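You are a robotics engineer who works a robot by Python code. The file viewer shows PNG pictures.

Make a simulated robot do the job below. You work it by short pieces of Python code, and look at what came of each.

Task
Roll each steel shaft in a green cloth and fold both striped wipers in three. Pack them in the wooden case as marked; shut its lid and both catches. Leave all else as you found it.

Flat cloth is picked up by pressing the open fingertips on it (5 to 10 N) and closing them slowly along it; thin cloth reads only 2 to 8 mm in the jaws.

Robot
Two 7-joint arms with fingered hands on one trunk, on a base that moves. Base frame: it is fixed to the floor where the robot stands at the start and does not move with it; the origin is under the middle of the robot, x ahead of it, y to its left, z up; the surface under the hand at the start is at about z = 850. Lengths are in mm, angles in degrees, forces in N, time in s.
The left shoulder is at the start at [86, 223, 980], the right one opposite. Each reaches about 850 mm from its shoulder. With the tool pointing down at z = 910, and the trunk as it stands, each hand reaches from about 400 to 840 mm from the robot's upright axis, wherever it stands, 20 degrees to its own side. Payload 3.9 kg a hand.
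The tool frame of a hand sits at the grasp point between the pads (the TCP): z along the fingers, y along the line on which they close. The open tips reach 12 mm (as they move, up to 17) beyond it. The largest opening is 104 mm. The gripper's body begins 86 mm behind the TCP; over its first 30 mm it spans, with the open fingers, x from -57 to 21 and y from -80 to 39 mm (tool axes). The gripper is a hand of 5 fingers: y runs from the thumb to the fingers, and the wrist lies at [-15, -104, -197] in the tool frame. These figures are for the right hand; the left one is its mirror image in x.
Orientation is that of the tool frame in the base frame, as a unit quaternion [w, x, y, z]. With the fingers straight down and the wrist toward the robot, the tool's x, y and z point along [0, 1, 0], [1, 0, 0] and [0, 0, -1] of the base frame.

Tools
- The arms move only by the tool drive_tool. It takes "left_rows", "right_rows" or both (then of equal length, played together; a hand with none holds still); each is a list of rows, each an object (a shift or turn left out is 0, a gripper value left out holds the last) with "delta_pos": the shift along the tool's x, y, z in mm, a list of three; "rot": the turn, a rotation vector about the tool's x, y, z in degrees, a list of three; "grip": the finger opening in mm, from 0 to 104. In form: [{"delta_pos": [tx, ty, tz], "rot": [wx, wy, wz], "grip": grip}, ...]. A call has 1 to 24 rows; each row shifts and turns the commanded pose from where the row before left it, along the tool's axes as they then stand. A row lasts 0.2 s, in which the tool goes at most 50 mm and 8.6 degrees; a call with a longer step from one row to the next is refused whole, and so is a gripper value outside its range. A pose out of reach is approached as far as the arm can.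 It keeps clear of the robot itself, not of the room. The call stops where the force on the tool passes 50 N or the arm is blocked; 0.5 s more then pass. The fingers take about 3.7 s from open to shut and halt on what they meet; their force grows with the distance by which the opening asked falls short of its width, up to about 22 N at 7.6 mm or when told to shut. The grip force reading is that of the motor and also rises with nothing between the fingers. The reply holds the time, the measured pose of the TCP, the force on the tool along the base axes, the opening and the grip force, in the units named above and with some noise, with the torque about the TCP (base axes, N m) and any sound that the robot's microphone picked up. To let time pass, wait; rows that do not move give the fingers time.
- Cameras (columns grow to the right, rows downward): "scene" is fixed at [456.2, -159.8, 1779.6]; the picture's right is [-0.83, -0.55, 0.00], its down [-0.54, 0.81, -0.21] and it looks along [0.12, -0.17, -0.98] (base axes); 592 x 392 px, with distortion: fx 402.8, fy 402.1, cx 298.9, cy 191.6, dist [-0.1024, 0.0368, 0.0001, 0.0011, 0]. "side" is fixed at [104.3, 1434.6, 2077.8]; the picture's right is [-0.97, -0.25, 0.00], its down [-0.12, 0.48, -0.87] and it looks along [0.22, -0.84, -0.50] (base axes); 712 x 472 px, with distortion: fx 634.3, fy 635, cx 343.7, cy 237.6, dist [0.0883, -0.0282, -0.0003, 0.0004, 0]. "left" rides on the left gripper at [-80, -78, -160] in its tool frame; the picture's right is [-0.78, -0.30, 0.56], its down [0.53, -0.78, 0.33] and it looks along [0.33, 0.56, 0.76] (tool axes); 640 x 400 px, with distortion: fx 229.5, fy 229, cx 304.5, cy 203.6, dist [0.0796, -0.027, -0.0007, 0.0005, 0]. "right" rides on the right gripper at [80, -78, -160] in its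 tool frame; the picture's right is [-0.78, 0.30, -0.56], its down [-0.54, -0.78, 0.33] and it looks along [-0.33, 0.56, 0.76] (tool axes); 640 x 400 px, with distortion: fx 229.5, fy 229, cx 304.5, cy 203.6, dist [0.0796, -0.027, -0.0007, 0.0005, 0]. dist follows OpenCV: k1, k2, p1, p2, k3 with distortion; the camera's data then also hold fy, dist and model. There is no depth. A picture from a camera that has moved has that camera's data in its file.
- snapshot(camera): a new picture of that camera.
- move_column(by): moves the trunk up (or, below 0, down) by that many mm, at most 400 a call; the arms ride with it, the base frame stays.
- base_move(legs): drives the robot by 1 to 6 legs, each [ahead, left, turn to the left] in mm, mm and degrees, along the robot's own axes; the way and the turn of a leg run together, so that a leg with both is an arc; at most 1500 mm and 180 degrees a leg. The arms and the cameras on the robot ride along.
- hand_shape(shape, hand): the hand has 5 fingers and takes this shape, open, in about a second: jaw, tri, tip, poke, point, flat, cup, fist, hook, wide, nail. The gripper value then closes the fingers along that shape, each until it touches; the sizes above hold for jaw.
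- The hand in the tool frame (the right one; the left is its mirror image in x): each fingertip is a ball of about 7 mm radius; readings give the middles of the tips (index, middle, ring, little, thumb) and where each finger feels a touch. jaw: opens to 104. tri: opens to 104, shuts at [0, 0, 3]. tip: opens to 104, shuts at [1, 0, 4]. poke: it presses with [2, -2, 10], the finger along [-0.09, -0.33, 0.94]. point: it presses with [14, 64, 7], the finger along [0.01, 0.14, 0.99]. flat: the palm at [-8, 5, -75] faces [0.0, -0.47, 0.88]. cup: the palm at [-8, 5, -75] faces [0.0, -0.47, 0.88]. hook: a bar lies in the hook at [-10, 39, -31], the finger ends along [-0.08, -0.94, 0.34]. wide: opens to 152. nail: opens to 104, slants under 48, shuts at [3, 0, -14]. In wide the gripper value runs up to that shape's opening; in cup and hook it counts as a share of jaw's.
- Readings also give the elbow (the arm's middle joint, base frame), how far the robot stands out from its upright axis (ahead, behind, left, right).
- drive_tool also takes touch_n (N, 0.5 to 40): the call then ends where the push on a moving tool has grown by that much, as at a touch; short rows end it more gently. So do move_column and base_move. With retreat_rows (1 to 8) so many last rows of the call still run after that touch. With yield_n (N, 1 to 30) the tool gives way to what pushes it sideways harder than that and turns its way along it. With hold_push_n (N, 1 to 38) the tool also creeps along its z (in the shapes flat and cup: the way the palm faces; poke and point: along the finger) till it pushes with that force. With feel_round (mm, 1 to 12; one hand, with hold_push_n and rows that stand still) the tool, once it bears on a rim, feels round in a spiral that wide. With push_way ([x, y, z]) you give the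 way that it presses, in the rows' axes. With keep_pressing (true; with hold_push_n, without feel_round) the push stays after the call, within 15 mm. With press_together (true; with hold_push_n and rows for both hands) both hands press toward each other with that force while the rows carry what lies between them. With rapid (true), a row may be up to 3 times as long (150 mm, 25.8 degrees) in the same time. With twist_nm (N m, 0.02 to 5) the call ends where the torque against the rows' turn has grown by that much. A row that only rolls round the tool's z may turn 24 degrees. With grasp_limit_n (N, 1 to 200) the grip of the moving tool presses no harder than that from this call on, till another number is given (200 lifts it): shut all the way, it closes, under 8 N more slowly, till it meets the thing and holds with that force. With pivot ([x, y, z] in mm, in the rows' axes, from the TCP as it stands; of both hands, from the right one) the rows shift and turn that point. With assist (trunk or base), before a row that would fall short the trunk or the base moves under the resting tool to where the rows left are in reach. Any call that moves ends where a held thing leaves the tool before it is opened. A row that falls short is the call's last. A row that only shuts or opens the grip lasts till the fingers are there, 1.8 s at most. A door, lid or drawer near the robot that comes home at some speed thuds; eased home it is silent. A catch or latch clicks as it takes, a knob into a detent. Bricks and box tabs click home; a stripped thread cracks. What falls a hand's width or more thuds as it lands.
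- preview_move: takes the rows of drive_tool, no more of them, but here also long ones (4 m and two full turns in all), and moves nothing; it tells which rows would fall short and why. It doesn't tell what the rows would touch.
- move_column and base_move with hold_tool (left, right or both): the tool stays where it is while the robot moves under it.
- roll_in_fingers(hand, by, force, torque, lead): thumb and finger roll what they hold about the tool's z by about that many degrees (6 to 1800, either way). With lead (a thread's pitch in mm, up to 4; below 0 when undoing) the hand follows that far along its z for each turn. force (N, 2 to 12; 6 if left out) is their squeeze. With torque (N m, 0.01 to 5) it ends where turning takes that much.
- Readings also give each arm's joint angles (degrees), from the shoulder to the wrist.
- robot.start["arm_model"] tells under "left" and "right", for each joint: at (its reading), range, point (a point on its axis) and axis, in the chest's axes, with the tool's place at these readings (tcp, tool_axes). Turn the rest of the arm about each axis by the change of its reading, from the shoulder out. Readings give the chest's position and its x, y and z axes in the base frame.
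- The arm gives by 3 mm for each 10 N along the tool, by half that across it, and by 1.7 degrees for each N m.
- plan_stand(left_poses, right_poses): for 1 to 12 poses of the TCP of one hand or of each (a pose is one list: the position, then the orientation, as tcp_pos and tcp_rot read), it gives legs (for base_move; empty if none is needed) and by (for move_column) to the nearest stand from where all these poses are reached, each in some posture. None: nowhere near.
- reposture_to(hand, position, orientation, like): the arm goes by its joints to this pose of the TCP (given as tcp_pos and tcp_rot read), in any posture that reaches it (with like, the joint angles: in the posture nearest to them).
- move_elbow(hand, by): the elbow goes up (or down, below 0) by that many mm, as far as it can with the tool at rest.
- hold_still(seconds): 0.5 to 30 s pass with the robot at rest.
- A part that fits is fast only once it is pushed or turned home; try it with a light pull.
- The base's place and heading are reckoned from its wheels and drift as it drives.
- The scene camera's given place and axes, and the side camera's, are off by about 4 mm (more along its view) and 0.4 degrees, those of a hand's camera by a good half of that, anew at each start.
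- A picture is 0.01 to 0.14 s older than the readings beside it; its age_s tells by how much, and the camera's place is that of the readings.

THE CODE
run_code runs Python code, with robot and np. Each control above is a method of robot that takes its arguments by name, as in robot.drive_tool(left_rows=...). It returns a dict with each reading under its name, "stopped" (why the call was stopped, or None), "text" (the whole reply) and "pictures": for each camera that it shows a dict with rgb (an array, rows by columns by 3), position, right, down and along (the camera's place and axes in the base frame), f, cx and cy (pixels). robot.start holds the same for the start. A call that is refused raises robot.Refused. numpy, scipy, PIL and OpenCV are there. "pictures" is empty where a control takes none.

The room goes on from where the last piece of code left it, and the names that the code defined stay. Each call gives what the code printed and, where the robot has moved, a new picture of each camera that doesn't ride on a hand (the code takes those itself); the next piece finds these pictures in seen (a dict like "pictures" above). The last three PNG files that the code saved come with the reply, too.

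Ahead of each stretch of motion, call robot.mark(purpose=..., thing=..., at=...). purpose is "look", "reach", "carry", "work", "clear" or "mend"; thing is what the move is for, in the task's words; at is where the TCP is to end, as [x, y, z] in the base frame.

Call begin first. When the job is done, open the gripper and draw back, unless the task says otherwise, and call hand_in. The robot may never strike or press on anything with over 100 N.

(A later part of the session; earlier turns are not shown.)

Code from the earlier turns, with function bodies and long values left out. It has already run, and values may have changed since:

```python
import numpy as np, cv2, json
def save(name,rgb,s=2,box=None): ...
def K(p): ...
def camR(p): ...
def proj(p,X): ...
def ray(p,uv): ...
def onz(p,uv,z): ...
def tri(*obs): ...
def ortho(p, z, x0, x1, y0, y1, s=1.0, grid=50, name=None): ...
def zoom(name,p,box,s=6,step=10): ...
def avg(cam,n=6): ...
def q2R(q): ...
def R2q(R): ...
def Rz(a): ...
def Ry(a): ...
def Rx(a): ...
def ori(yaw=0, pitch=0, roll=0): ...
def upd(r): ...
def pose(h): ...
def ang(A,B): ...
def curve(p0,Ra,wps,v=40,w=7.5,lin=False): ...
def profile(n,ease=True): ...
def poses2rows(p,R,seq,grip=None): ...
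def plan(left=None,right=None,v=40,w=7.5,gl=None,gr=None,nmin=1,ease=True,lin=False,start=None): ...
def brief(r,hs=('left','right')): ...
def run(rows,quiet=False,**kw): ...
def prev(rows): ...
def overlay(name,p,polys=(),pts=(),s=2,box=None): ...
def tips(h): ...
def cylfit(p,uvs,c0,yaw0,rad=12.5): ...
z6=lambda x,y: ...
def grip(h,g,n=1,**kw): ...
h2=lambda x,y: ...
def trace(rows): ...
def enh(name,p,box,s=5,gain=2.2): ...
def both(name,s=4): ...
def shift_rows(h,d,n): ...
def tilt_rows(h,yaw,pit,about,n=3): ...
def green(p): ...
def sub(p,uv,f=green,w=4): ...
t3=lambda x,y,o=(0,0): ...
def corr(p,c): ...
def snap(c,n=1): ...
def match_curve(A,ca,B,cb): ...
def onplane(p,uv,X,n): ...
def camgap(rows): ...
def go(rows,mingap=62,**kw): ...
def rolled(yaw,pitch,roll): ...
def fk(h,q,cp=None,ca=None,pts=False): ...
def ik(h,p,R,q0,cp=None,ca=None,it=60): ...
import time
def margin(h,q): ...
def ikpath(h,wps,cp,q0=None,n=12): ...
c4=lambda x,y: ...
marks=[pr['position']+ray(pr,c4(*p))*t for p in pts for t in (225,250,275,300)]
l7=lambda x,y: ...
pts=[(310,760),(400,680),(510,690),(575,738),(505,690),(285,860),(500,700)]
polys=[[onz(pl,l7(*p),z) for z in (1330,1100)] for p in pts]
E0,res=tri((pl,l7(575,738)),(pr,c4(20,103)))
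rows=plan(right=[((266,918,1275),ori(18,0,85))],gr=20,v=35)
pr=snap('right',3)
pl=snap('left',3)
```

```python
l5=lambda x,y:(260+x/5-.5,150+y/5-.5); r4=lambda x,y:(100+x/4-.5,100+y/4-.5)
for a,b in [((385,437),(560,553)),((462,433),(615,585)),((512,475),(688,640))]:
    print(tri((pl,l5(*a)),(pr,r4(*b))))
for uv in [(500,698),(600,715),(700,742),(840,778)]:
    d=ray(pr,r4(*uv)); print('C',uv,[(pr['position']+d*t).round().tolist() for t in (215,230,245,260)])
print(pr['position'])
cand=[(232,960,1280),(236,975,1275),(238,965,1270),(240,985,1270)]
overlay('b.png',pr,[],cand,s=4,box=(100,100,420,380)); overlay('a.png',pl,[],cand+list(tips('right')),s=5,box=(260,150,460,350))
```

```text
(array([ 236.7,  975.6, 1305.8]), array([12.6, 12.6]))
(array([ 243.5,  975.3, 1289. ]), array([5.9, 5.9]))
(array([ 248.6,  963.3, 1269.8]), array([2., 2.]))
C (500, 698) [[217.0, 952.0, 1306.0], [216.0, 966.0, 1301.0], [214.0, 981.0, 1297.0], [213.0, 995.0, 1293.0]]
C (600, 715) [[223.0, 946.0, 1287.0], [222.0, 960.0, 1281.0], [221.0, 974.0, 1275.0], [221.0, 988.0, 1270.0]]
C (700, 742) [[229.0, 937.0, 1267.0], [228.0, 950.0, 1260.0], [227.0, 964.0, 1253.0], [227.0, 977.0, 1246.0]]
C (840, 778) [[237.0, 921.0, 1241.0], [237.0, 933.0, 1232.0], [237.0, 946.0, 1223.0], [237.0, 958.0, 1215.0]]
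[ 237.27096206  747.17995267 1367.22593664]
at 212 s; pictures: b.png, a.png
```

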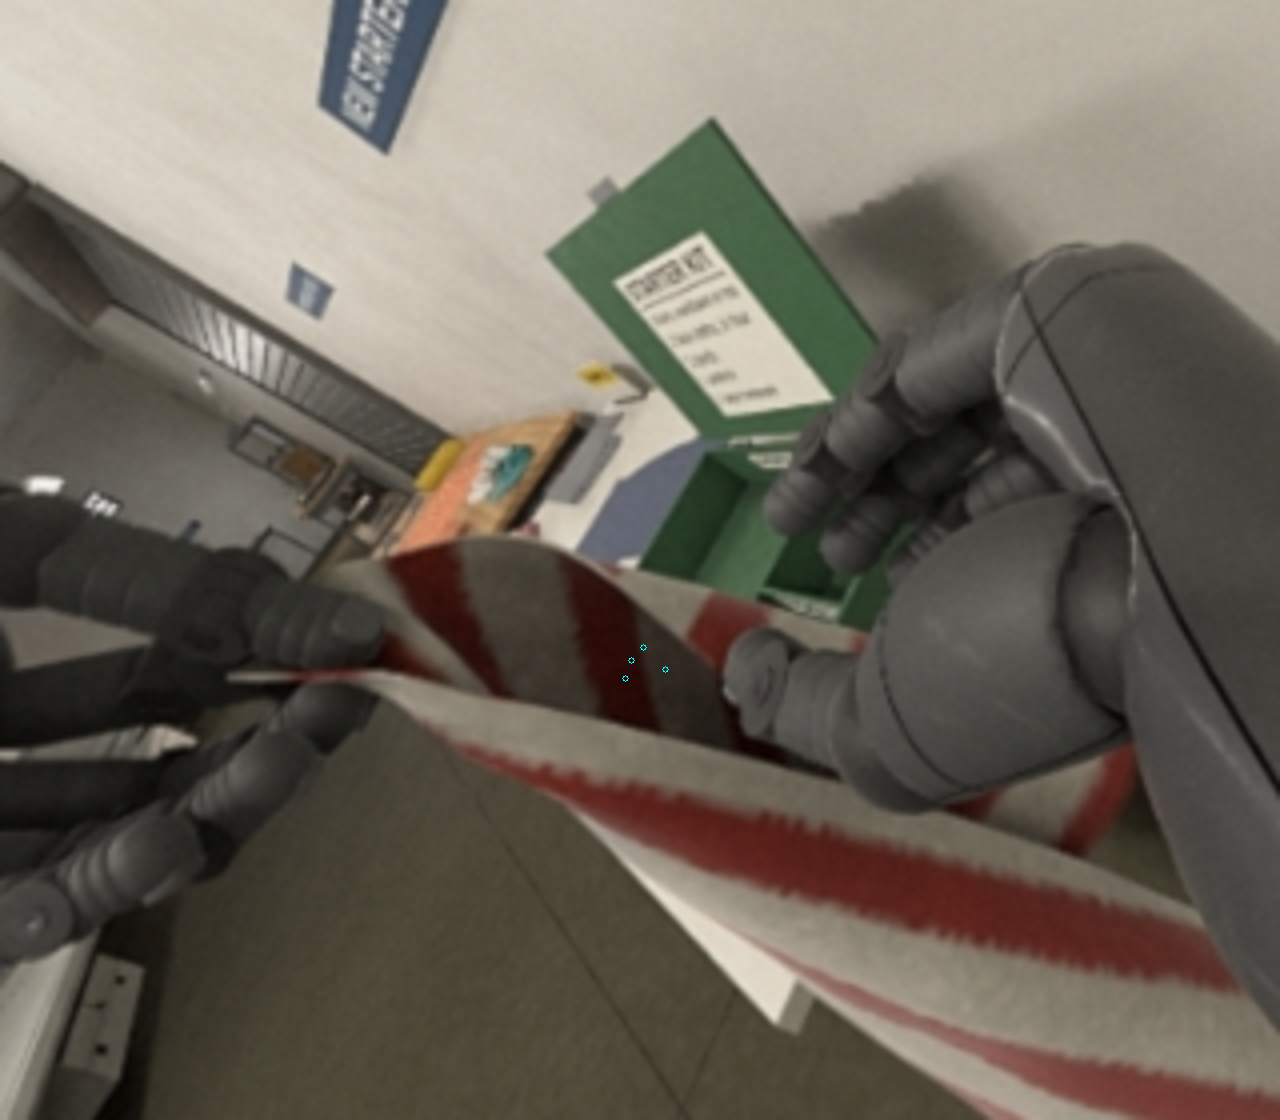

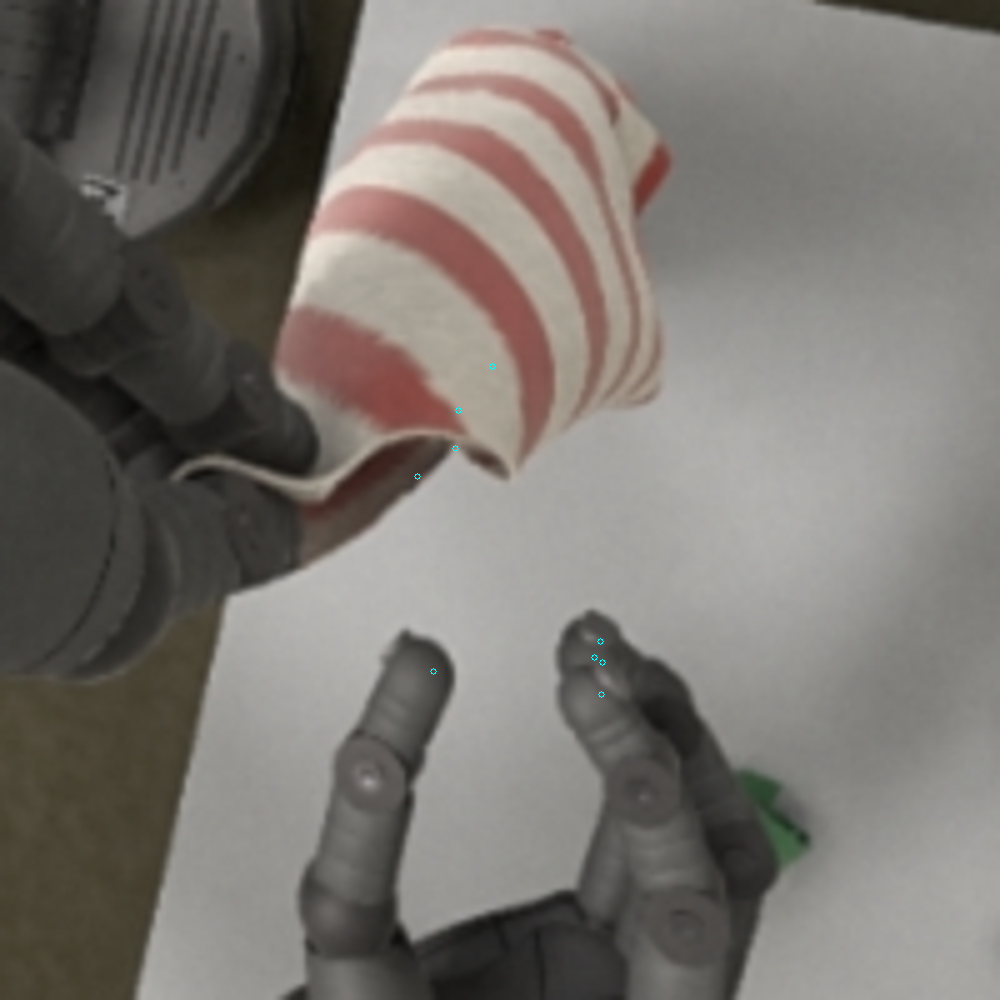

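```python
for a,b in [((385,437),(390,560)),((462,433),(462,545)),((512,475),(565,556)),((495,470),(620,590)),((470,455),(688,645))]:
    print(tri((pl,l5(*a)),(pr,r4(*b))))
```

```text
(array([ 227.1,  987.8, 1335.3]), array([2.1, 2.1]))
(array([ 238.2,  988.1, 1323.5]), array([1.7, 1.7]))
(array([ 248.6,  976.2, 1303.8]), array([0.8, 0.8]))
(array([ 247.3,  970.4, 1289. ]), array([1.6, 1.6]))
(array([ 243.4,  963.9, 1268.6]), array([2.2, 2.2]))
at 212 s; pictures: none, as the robot has not moved
```

```python
Rr=ori(15,0,85)
rows=plan(right=[((252,950,1291),Rr),((253,984,1288),Rr)],v=18)
robot.mark(purpose='reach',thing='short edge of red wiper',at=[253,984,1288])
r=go(rows,quiet=True)
r=grip('right',7)
pr=snap('right',2); pl=snap('left',2)
enh('a.png',pl,(260,130,460,330),5,1.1); enh('b.png',pr,(100,100,420,380),4,1.5); print(tips('right'))
```

```text
t 215.2 stopped: None base [-297.7, 900.0, -0.3] trunk [-358.0, 33.0]
  right [254.0, 984.5, 1287.2] ypr [15.2  0.1 84.8] F [0.2, 0.0, 0.7] T [-0.15, 0.06, -0.06] w 7.1 gf 1.9 j [ 115.   24. -120.   83.   54.   22.  145.] el [-3.0, 555.0, 1362.0]
   | left_mean force: [0.26, -0.27, -0.44]
   | right_mean force: [0.15, 0.3, 0.93]
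   | right joints allow a turn about the tool's z of: [20.0, -90.0]
[[ 260.11999292  989.78561642 1292.51582032]
 [ 260.26922789  987.78344867 1276.22658911]
 [ 258.36542123  983.80464599 1260.35918071]
 [ 263.42883191  970.98862541 1245.43063461]
 [ 247.16100709  983.34903869 1288.13459296]]
at 216 s; pictures: scene, side, a.png, b.png
```

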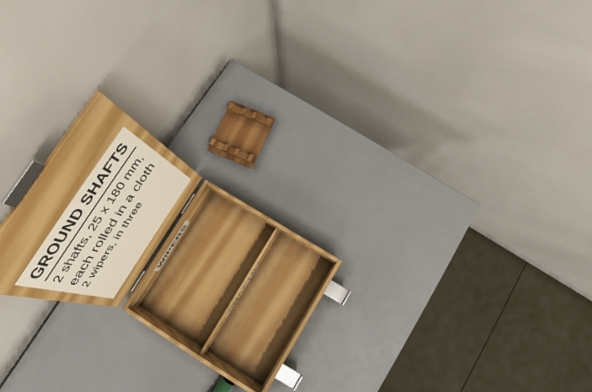

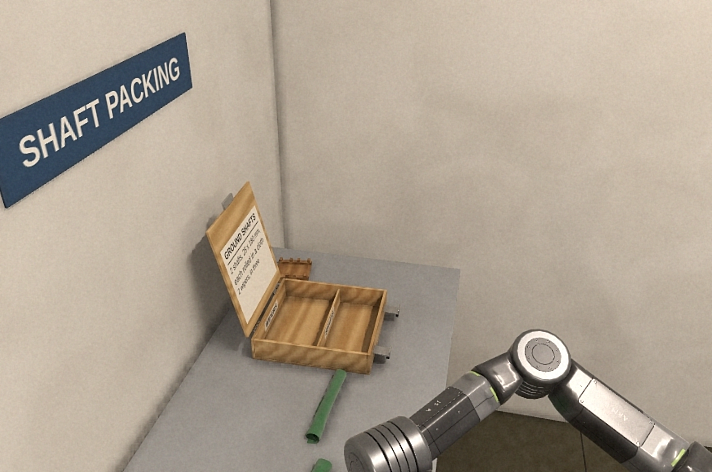

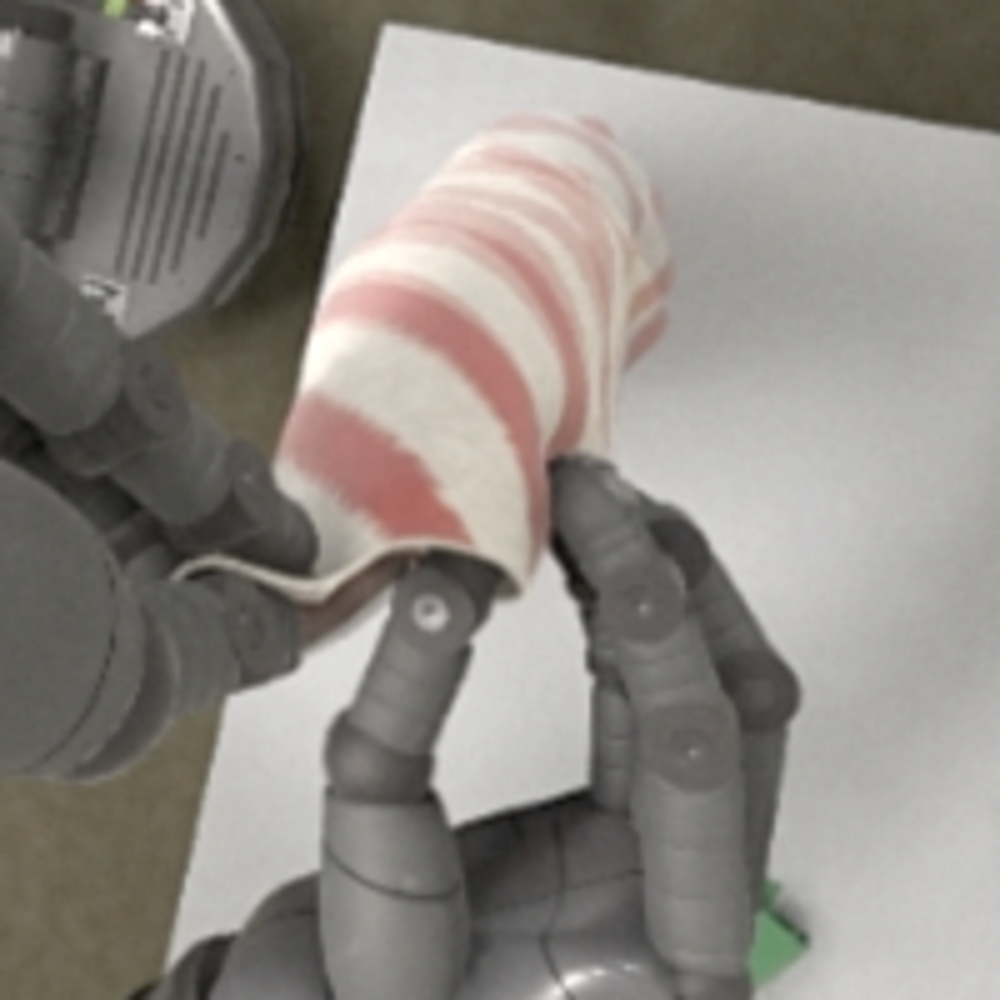

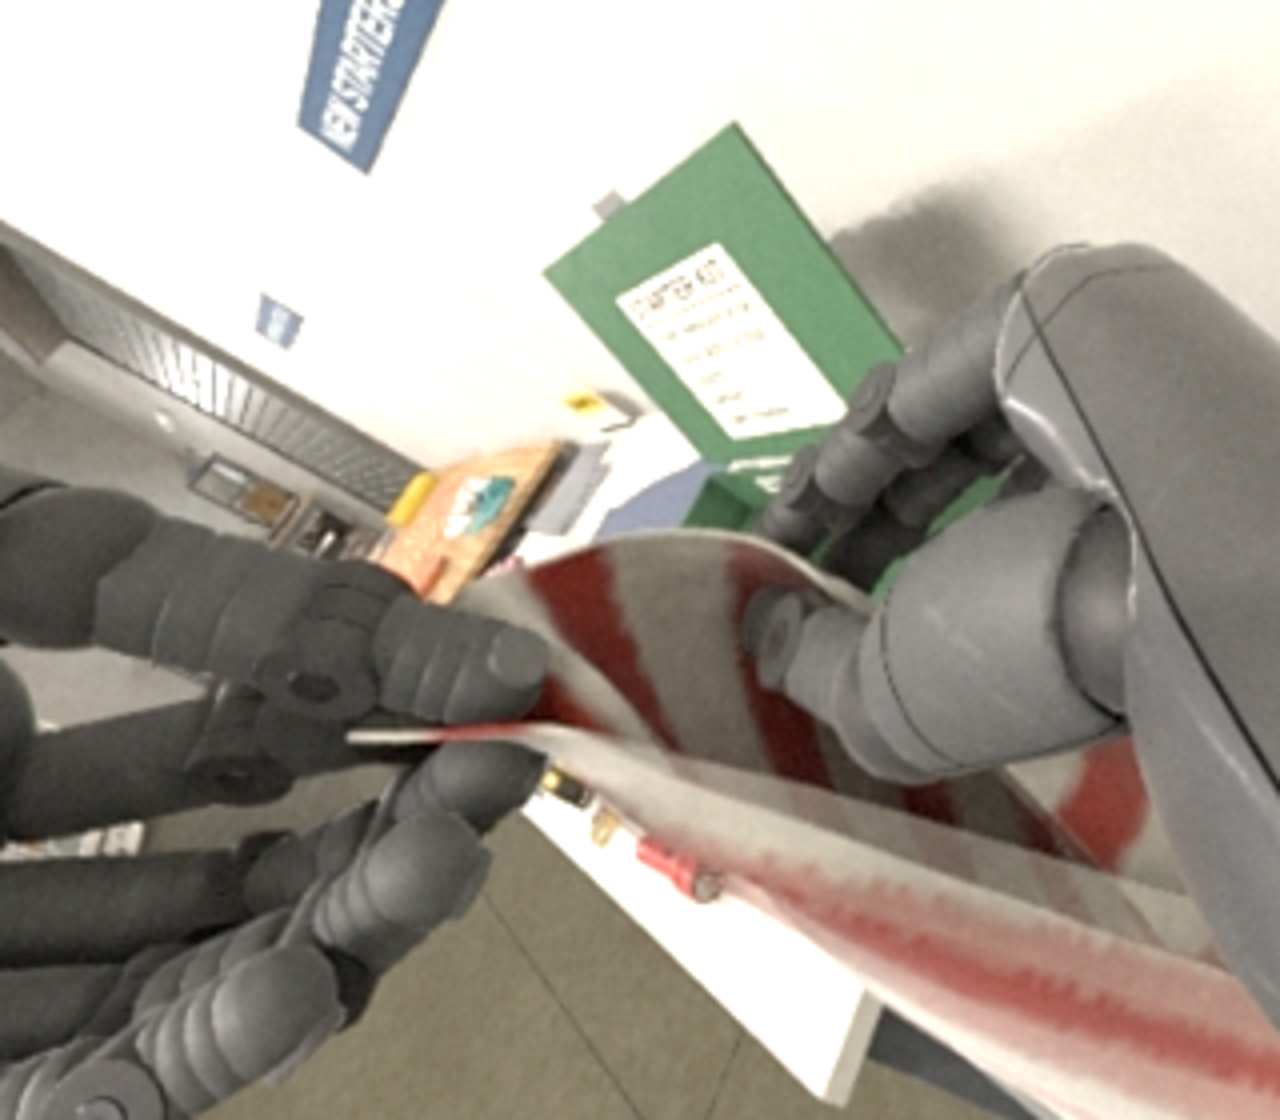

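```python
rows=plan(right=[((270,982,1230),ori(15,0,85))],v=12,gr=12,ease=False)
robot.mark(purpose='reach',thing='second corner of red wiper',at=[270,982,1230])
rows['right_rows']=[{'grip':12.0}]+rows['right_rows']
r=go(rows)
time.sleep(1.5)
pr=snap('right',1); pl=snap('left',1)
enh('a.png',pl,(260,130,460,330),5,1.1); enh('b.png',pr,(100,120,420,400),4,1.5); print(tips('right'))
```

```text
t 218.9 stopped: None base [-297.7, 900.0, -0.3] trunk [-358.0, 33.0]
  right [270.1, 982.1, 1230.2] ypr [14.8 -0.  84.7] F [0.0, 0.5, 0.6] T [-0.13, 0.06, -0.1] w 11.7 gf 0.1 j [ 106.   24. -118.   80.   53.   23.  139.] el [12.0, 558.0, 1320.0]
   | right joints allow a turn about the tool's z of: [20.0, -80.0]
[[ 281.34246891  990.07274661 1235.87029138]
 [ 281.74974978  988.47661696 1219.05046699]
 [ 283.01463515  982.84638278 1202.20794556]
 [ 289.57769888  971.25823189 1188.82844805]
 [ 255.53626897  981.2437622  1229.94584382]]
at 221 s; pictures: scene, side, a.png, b.png
```

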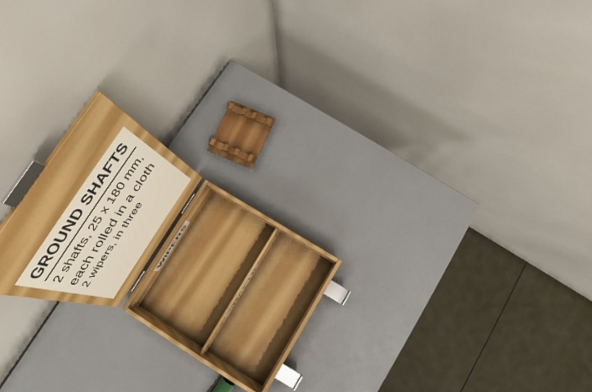

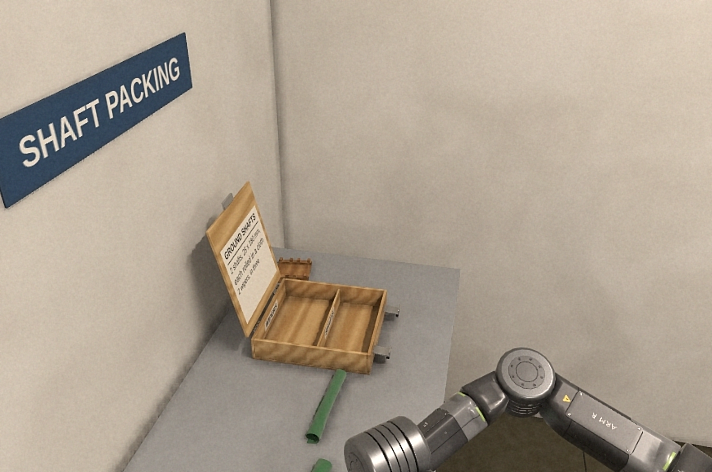

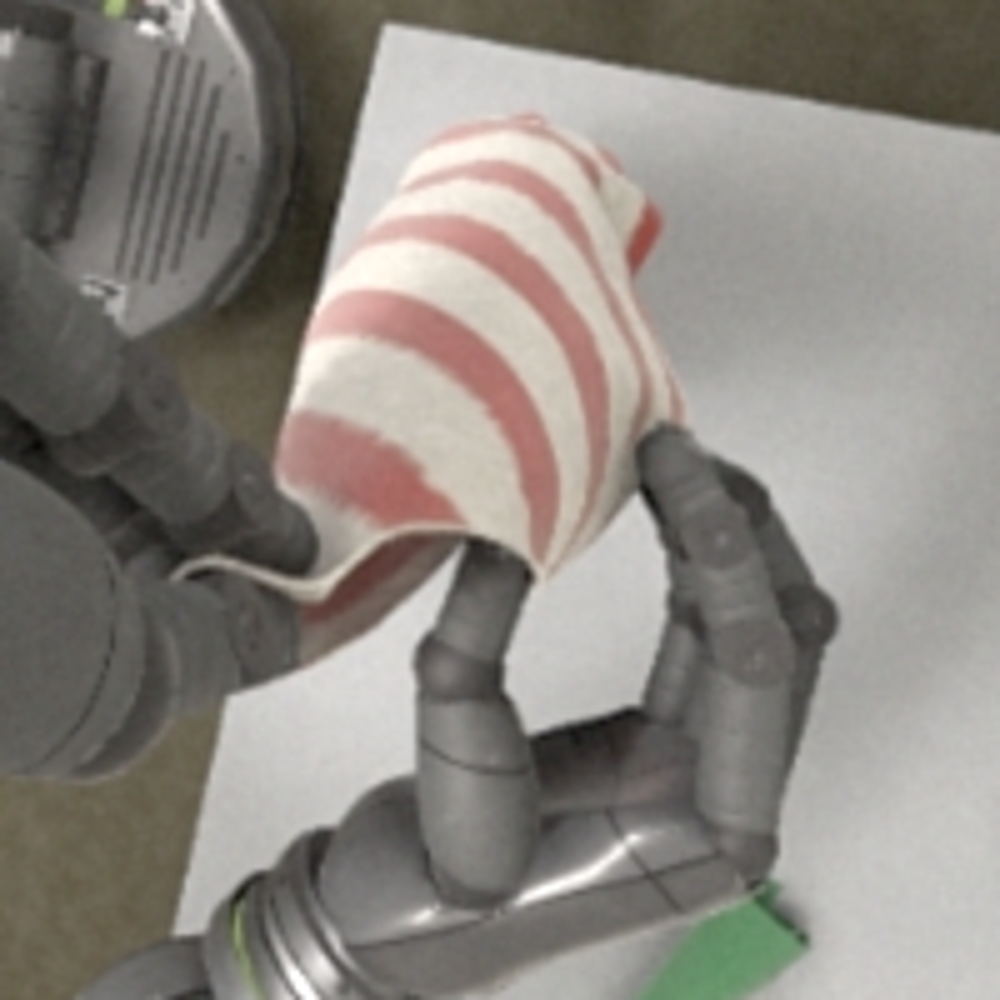

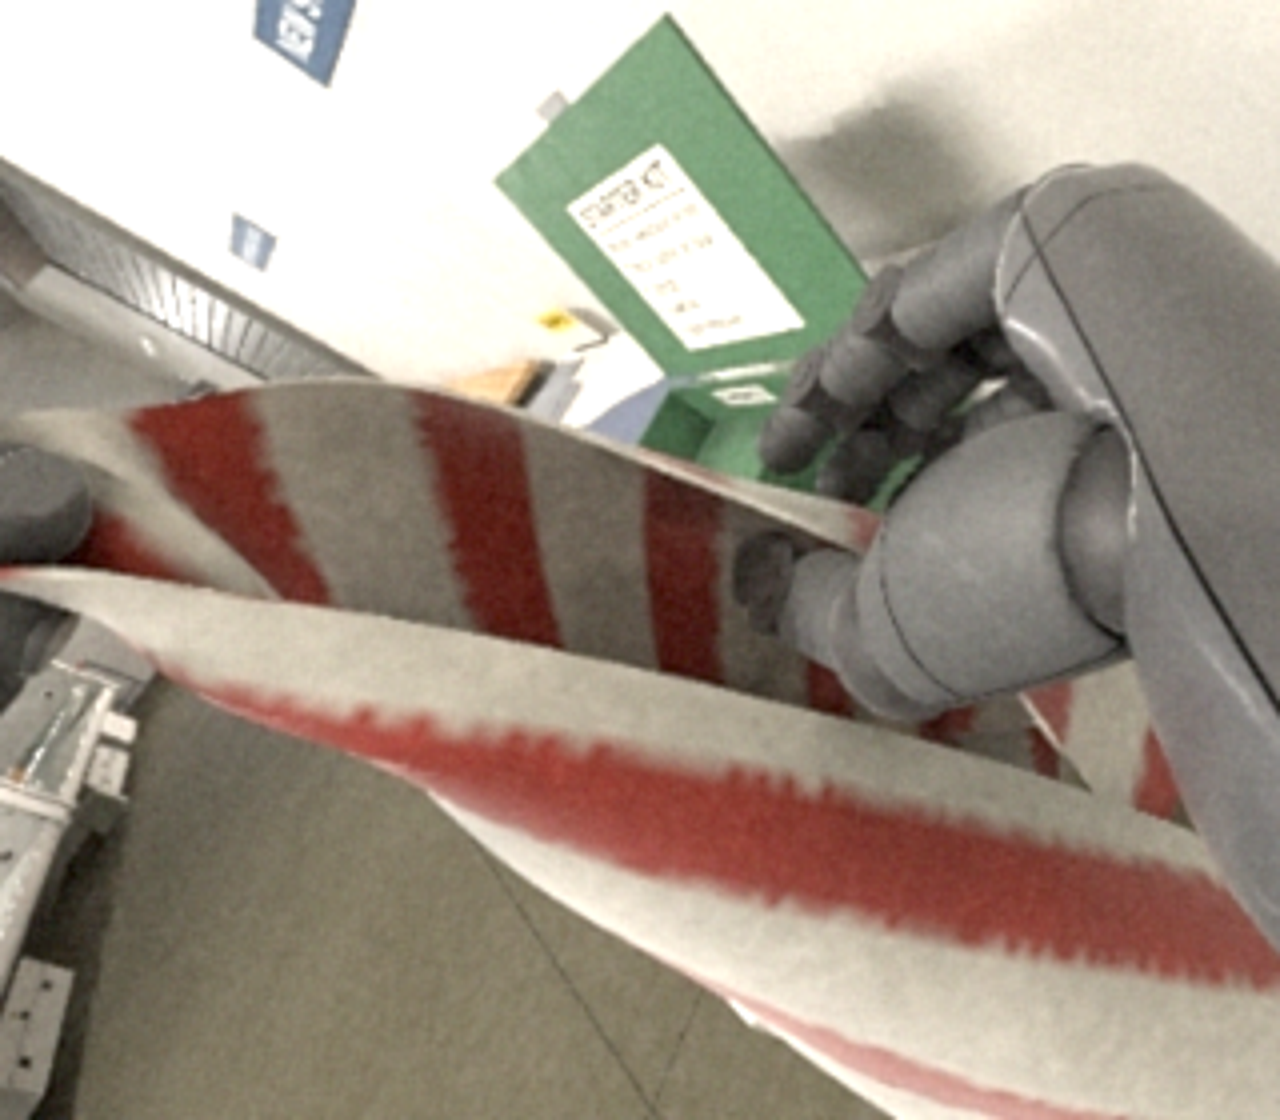

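```python
rows=plan(right=[((294,974,1165),ori(15,-8,85))],v=13,ease=False)
robot.mark(purpose='reach',thing='second corner of red wiper',at=[294,974,1165])
r=go(rows)
time.sleep(1.5)
pr=snap('right',1); pl=snap('left',1)
enh('a.png',pl,(280,130,460,310),5,1.1); enh('b.png',pr,(100,120,420,400),4,1.5); print(tips('right'))
```

```text
t 222.1 stopped: None base [-297.7, 900.0, -0.3] trunk [-358.0, 33.0]
  right [293.5, 974.0, 1163.8] ypr [14.9 -8.1 85.2] F [0.5, 0.7, 0.5] T [-0.13, 0.06, -0.03] w 11.7 gf 0.0 j [ 102.   20. -125.   71.   51.   29.  148.] el [25.0, 581.0, 1299.0]
   | right joints allow a turn about the tool's z of: [20.0, -70.0]
[[ 305.3812884   982.13369084 1167.64552457]
 [ 303.48032725  980.06214756 1150.98073969]
 [ 302.44269243  973.95774972 1134.28853669]
 [ 307.15384747  961.9975659  1120.46359469]
 [ 279.04321564  973.1322344  1165.57436431]]
at 224 s; pictures: scene, side, a.png, b.png
```

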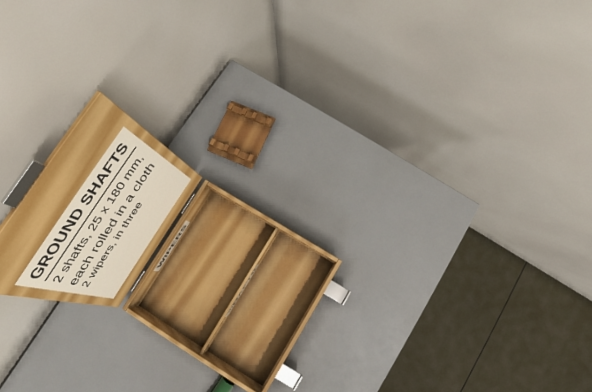

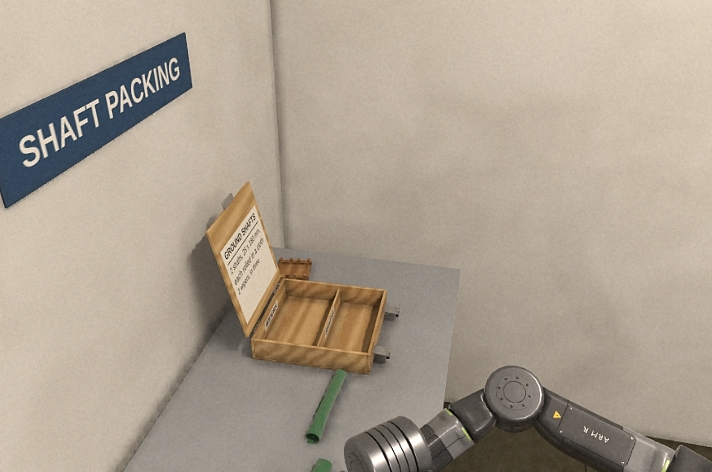

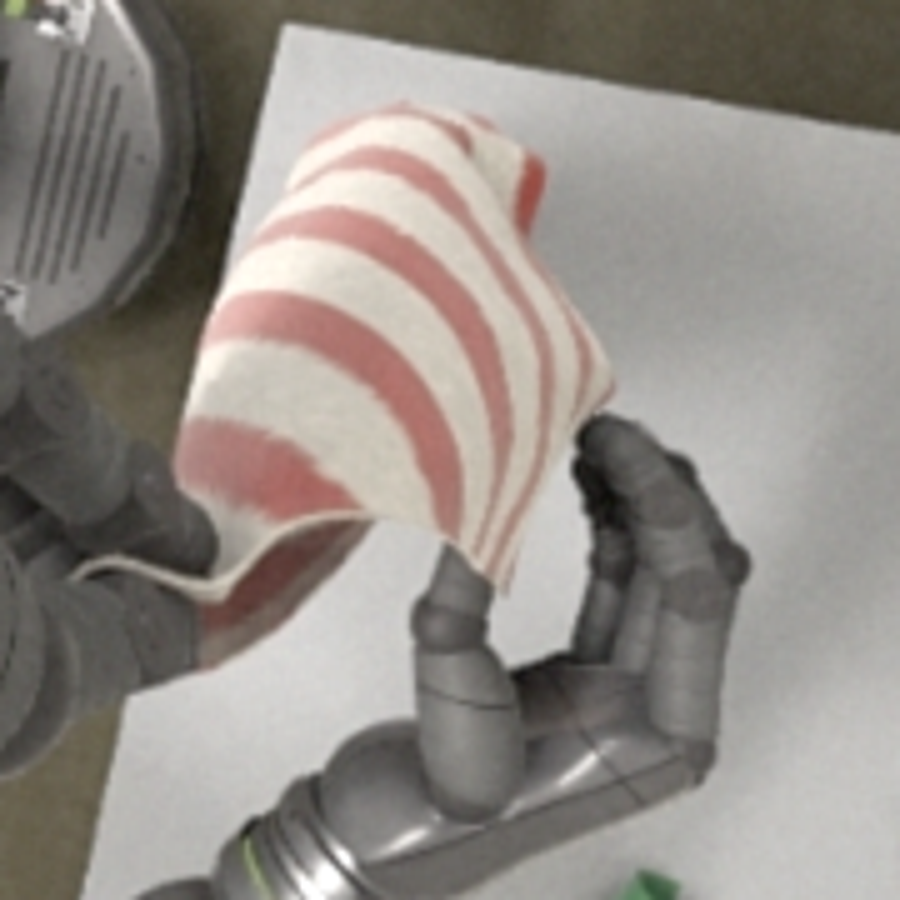

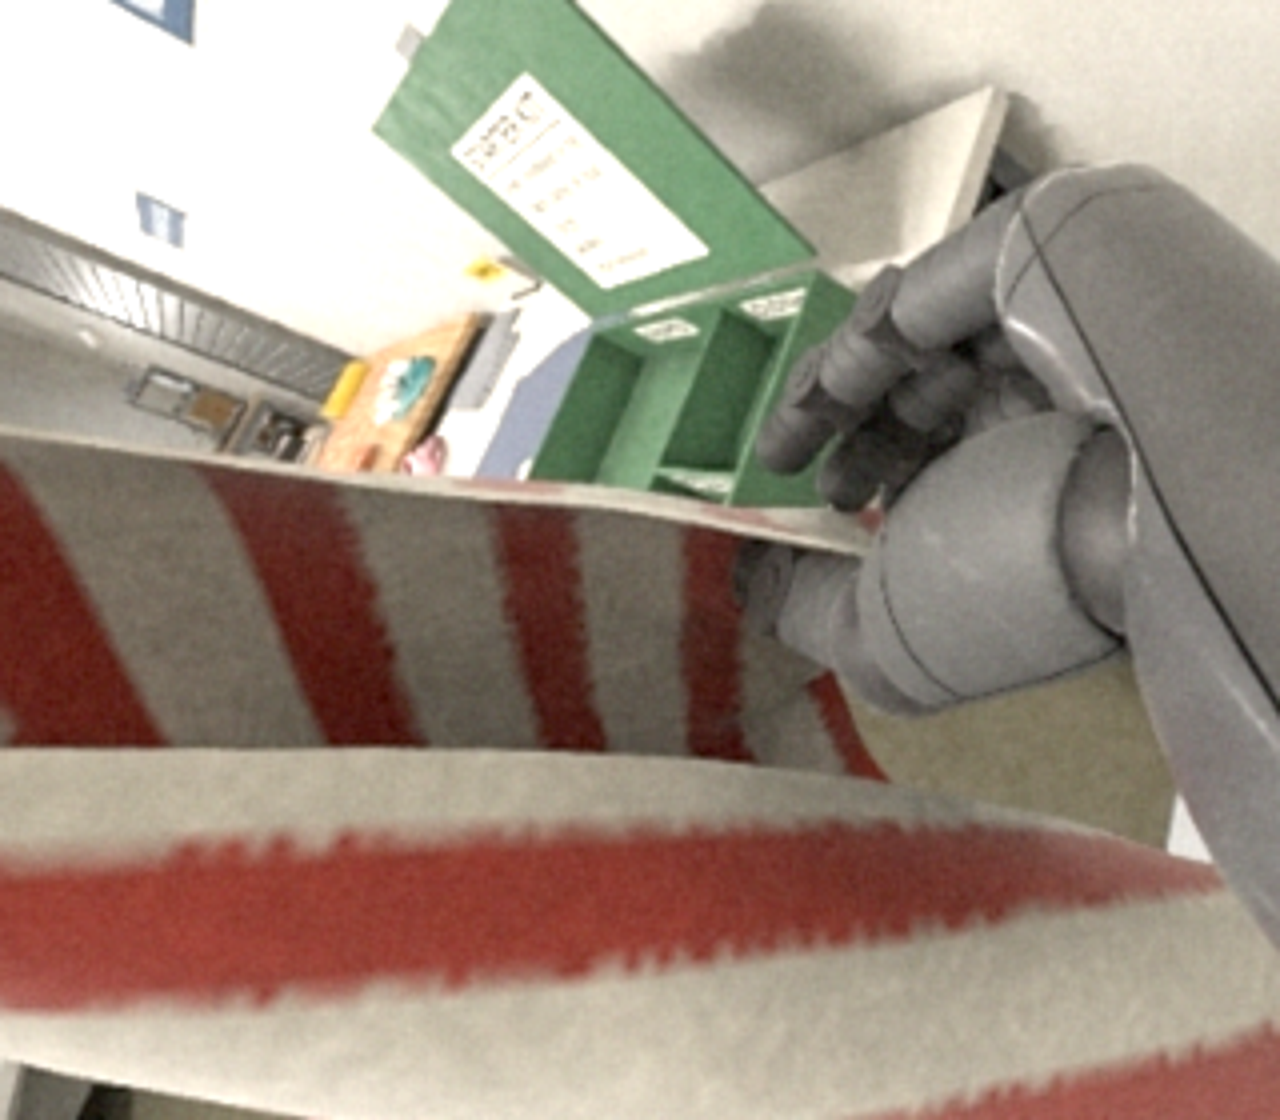

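```python
l5=lambda x,y:(280+x/5-.5,130+y/5-.5); r4=lambda x,y:(100+x/4-.5,120+y/4-.5)
p,R=pose('right')
for a,b in [((455,542),(0,438)),((480,570),(270,470)),((497,585),(545,502)),((505,595),(740,530))]:
    X,res=tri((pl,l5(*a)),(pr,r4(*b))); print(X,res,(R.T@(X-p)).round())
for z in (1180,1160,1140):
    X=onz(pl,l5(505,595),z); print(X.round(),(R.T@(X-p)).round())
X,res=tri((pl,l5(615,392)),(pr,r4(835,680)));print('hem',X,res,(R.T@(X-p)).round())
print(np.linalg.norm(pose('left')[0]-p))
enh('a.png',pl,(350,190,430,270),12,1.0)
```

```text
[ 255.9  978.7 1284.6] [0.8 0.8] [115. -52.   5.]
[ 265.   964.2 1255.3] [0.2 0.2] [ 86. -43.  -9.]
[ 274.3  949.7 1221.6] [0.4 0.4] [ 52. -33. -23.]
[ 281.1  937.8 1194.9] [0.5 0.5] [ 25. -25. -34.]
[ 284.  932. 1180.] [ 10. -22. -39.]
[ 287.  925. 1160.] [-10. -18. -45.]
[ 291.  917. 1140.] [-30. -14. -52.]
hem [ 281.6  987.  1135.3] [19.2 19.2] [-28.  -4.  18.]
192.68315961702527
at 224 s; pictures: a.png
```

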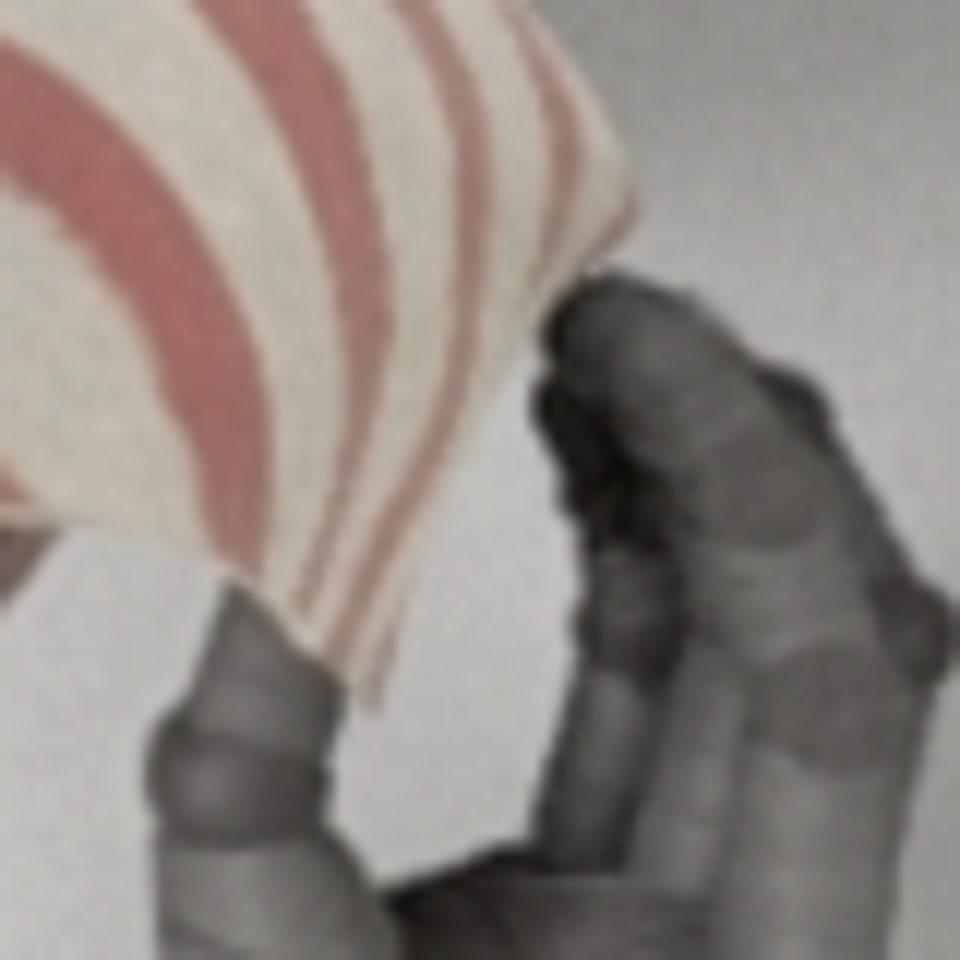

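```python
robot.mark(purpose='reach',thing='second corner of red wiper',at=(p+R@np.array([-4,-3,-22])).round().tolist())
rows={'right_rows':[{'delta_pos':[-4/3,-1,-22/3]} for _ in range(3)]+[{'grip':0.0},{}]}
r=run(rows,grasp_limit_n=11)
pr=snap('right',1); pl=snap('left',1)
enh('a.png',pl,(280,130,460,310),5,1.1); enh('b.png',pr,(100,120,420,400),4,1.5); print(tips('right'),np.linalg.norm(pose('left')[0]-pose('right')[0]))
```

```text
t 227.0 stopped: None base [-297.7, 900.0, -0.3] trunk [-358.0, 33.0]
  right [296.2, 951.5, 1163.0] ypr [15.1 -8.  85.2] F [0.2, 0.5, 1.2] T [-0.22, 0.08, -0.07] w 0.0 gf 11.0 j [ 103.   22. -126.   71.   49.   32.  149.] el [20.0, 570.0, 1301.0]
   | left_mean force: [0.36, -0.17, -0.4]
   | right_mean force: [0.14, 0.49, 1.04]
   | right joints allow a turn about the tool's z of: [10.0, -70.0]
[[ 299.57280726  957.07177251 1167.02486301]
 [ 297.11301932  954.60262175 1151.28120595]
 [ 293.06867985  949.20434641 1135.75986768]
 [ 297.02062776  935.24310852 1120.54684877]
 [ 287.5719718   952.815025   1162.91146433]] 196.29615380847375
at 228 s; pictures: scene, side, a.png, b.png
```

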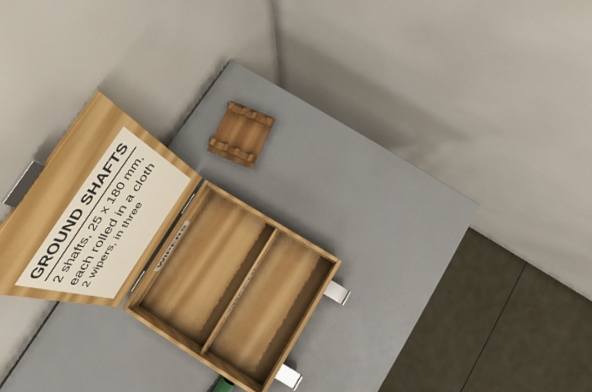

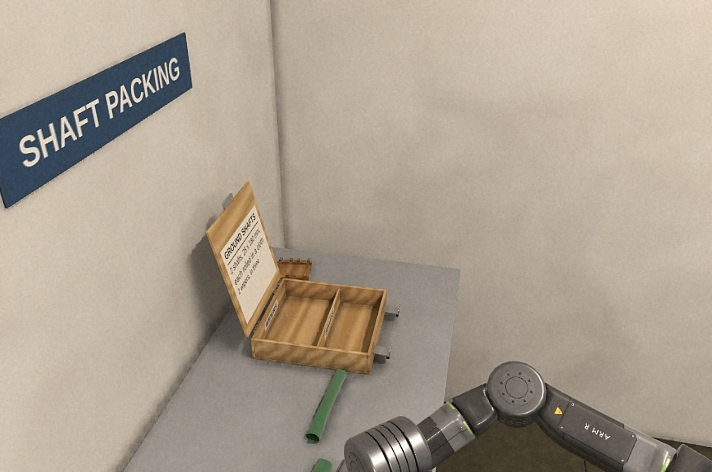

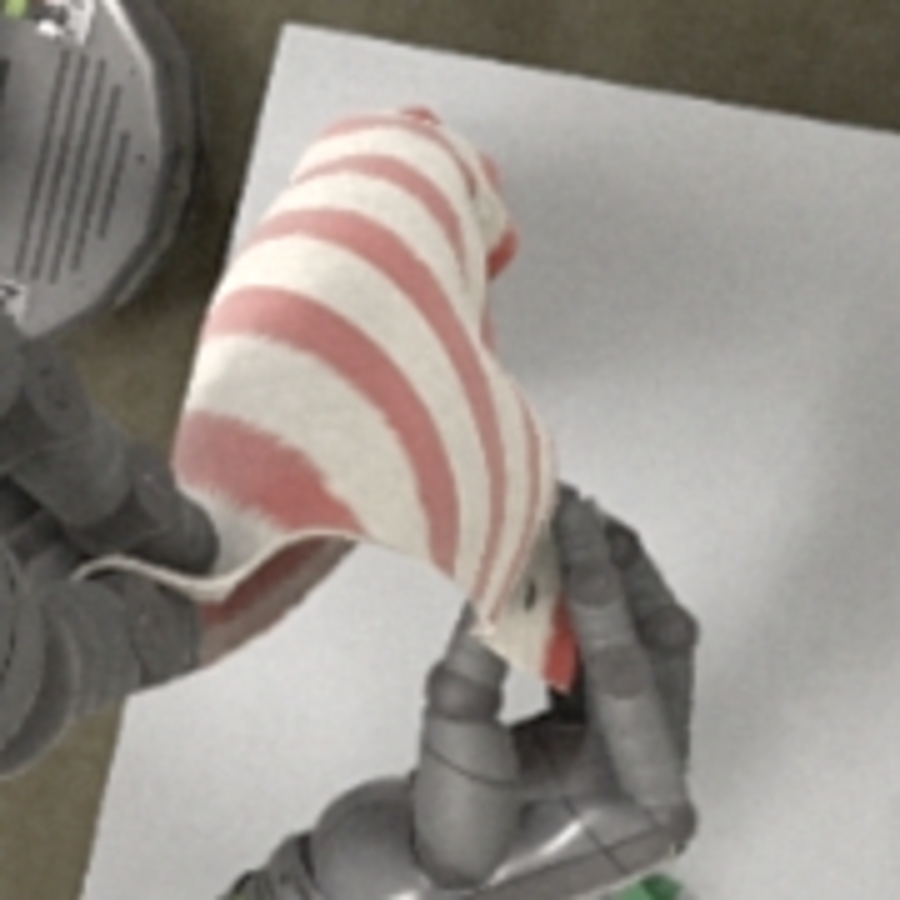

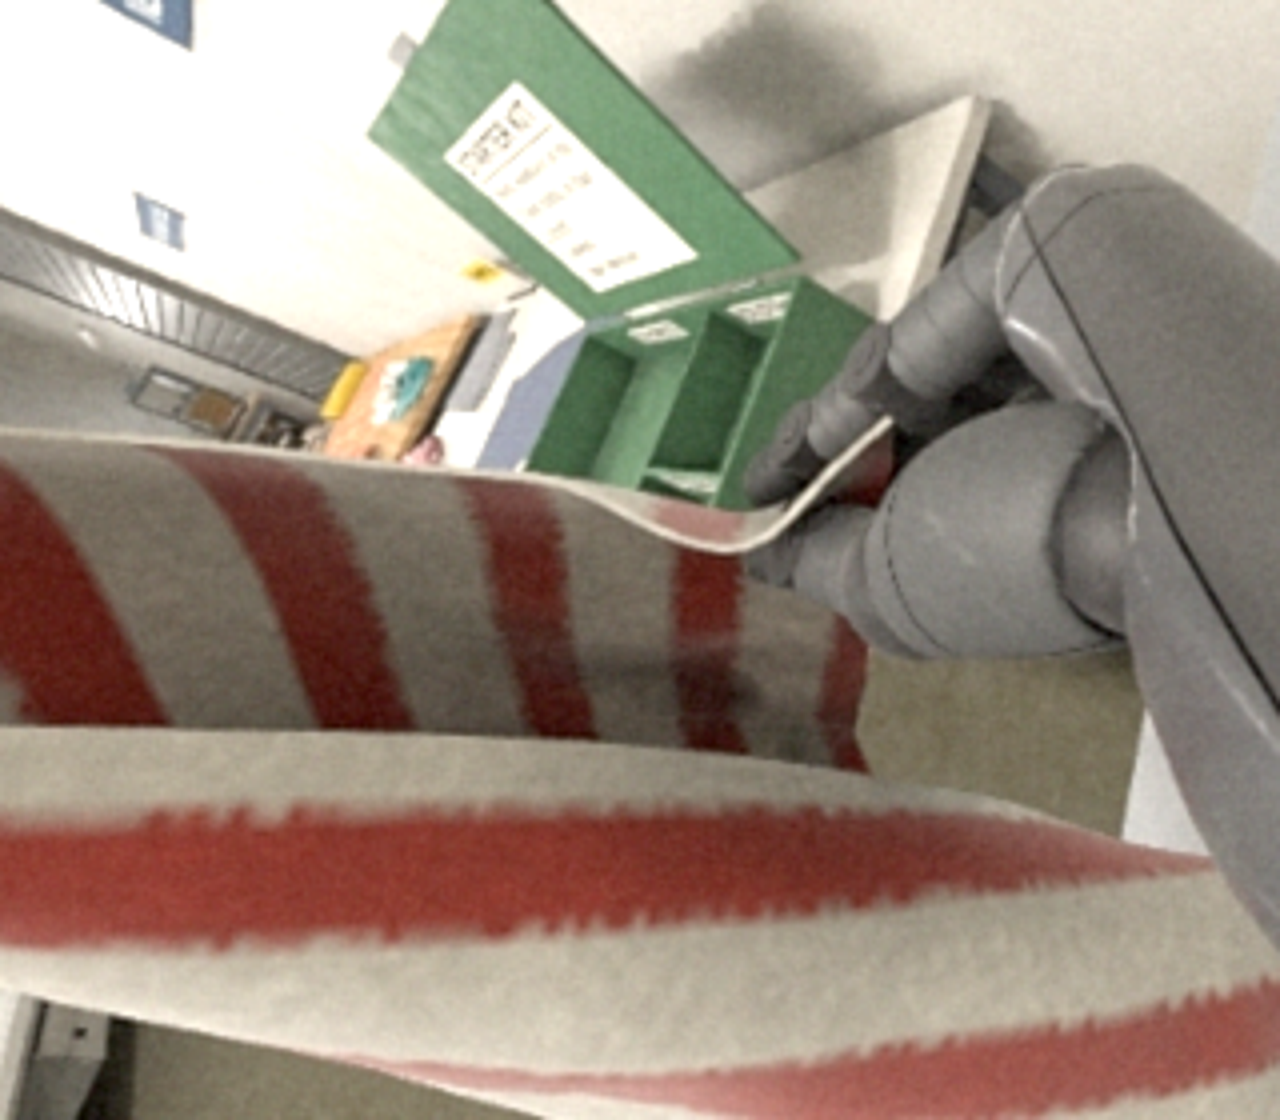

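```python
pL,RL=pose('left'); pR,RR=pose('right')
def sync(fL,fR,n,ease=True):
    us=profile(n,ease)[0]
    return {'left_rows':poses2rows(*pose('left'),[fL(u) for u in us],None),'right_rows':poses2rows(*pose('right'),[fR(u) for u in us],None)}
def maxstep(rows):
    return [round(max(np.linalg.norm(x.get(k,[0,0,0])) for rr in rows.values() for x in rr),1) for k in('delta_pos','rot')]
def dists(rows):
    t=trace(rows); return t
d0=(pR-pL); d1=np.array([0,-198.,0])
def dvec(u):
    a=d0/np.linalg.norm(d0); b=d1/np.linalg.norm(d1); om=np.arccos(a@b)
    return (np.sin((1-u)*om)*a+np.sin(u*om)*b)/np.sin(om)*(np.linalg.norm(d0)*(1-u)+198*u)
LE=np.array([120,1000,1290.])
def fL(u):
    return pL+(LE-pL)*np.array([u**2,u,u**2]), ori(140*(1-u)-5*u,np.interp(u,[0,.4,1],[-37,-30,5]),np.interp(u,[0,.4,1],[0,0,-25]))
def fR(u):
    return fL(u)[0]+dvec(u), ori(15-10*u,-8+13*u,85-63*u**1.5)
rows=sync(fL,fR,24); print(maxstep(rows),camgap(rows)); prev(rows)
print(ikpath('left',[fL(u) for u in (.25,.5,.75,1)],None),ikpath('right',[fR(u) for u in (.25,.5,.75,1)],None))
```

```text
[np.float64(15.2), np.float64(7.3)] [368, 369, 368, 365, 361, 354, 347, 337, 327, 314, 299, 283, 268, 252, 238, 225, 213, 204, 197, 193, 191, 192, 194, 195]
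24 rows: right hand would fall short: row 16, 17, 18, 19, 20, 21, 22, 23, 24 (row 16: joint 3, 7 at its end (1 is at the shoulder); short by 9.0 mm and 2.0 degrees; another posture of the arm reaches the last pose; with assist the robot looks for a place from which the rows are in reach)
left fingertips at the last pose, as now bent (base frame): [[121.0, 991.0, 1290.0], [122.0, 1007.0, 1281.0], [123.0, 1024.0, 1277.0], [126.0, 1043.0, 1283.0], [112.0, 999.0, 1285.0]]
right fingertips at the last pose, as now bent (base frame): [[123.0, 808.0, 1289.0], [124.0, 794.0, 1283.0], [123.0, 777.0, 1279.0], [126.0, 758.0, 1286.0], [112.0, 802.0, 1286.0]]
(array([ 128.,   53.,  -93.,  118.,  -86.,   65., -105.]), np.float64(0.8), array([-112., 1373., 1374.])) (array([ 154.,   43., -144.,  107.,   -9.,   26.,  169.]), np.float64(104.8), array([-159.,  463., 1459.]))
at 229 s; pictures: scene, side
```

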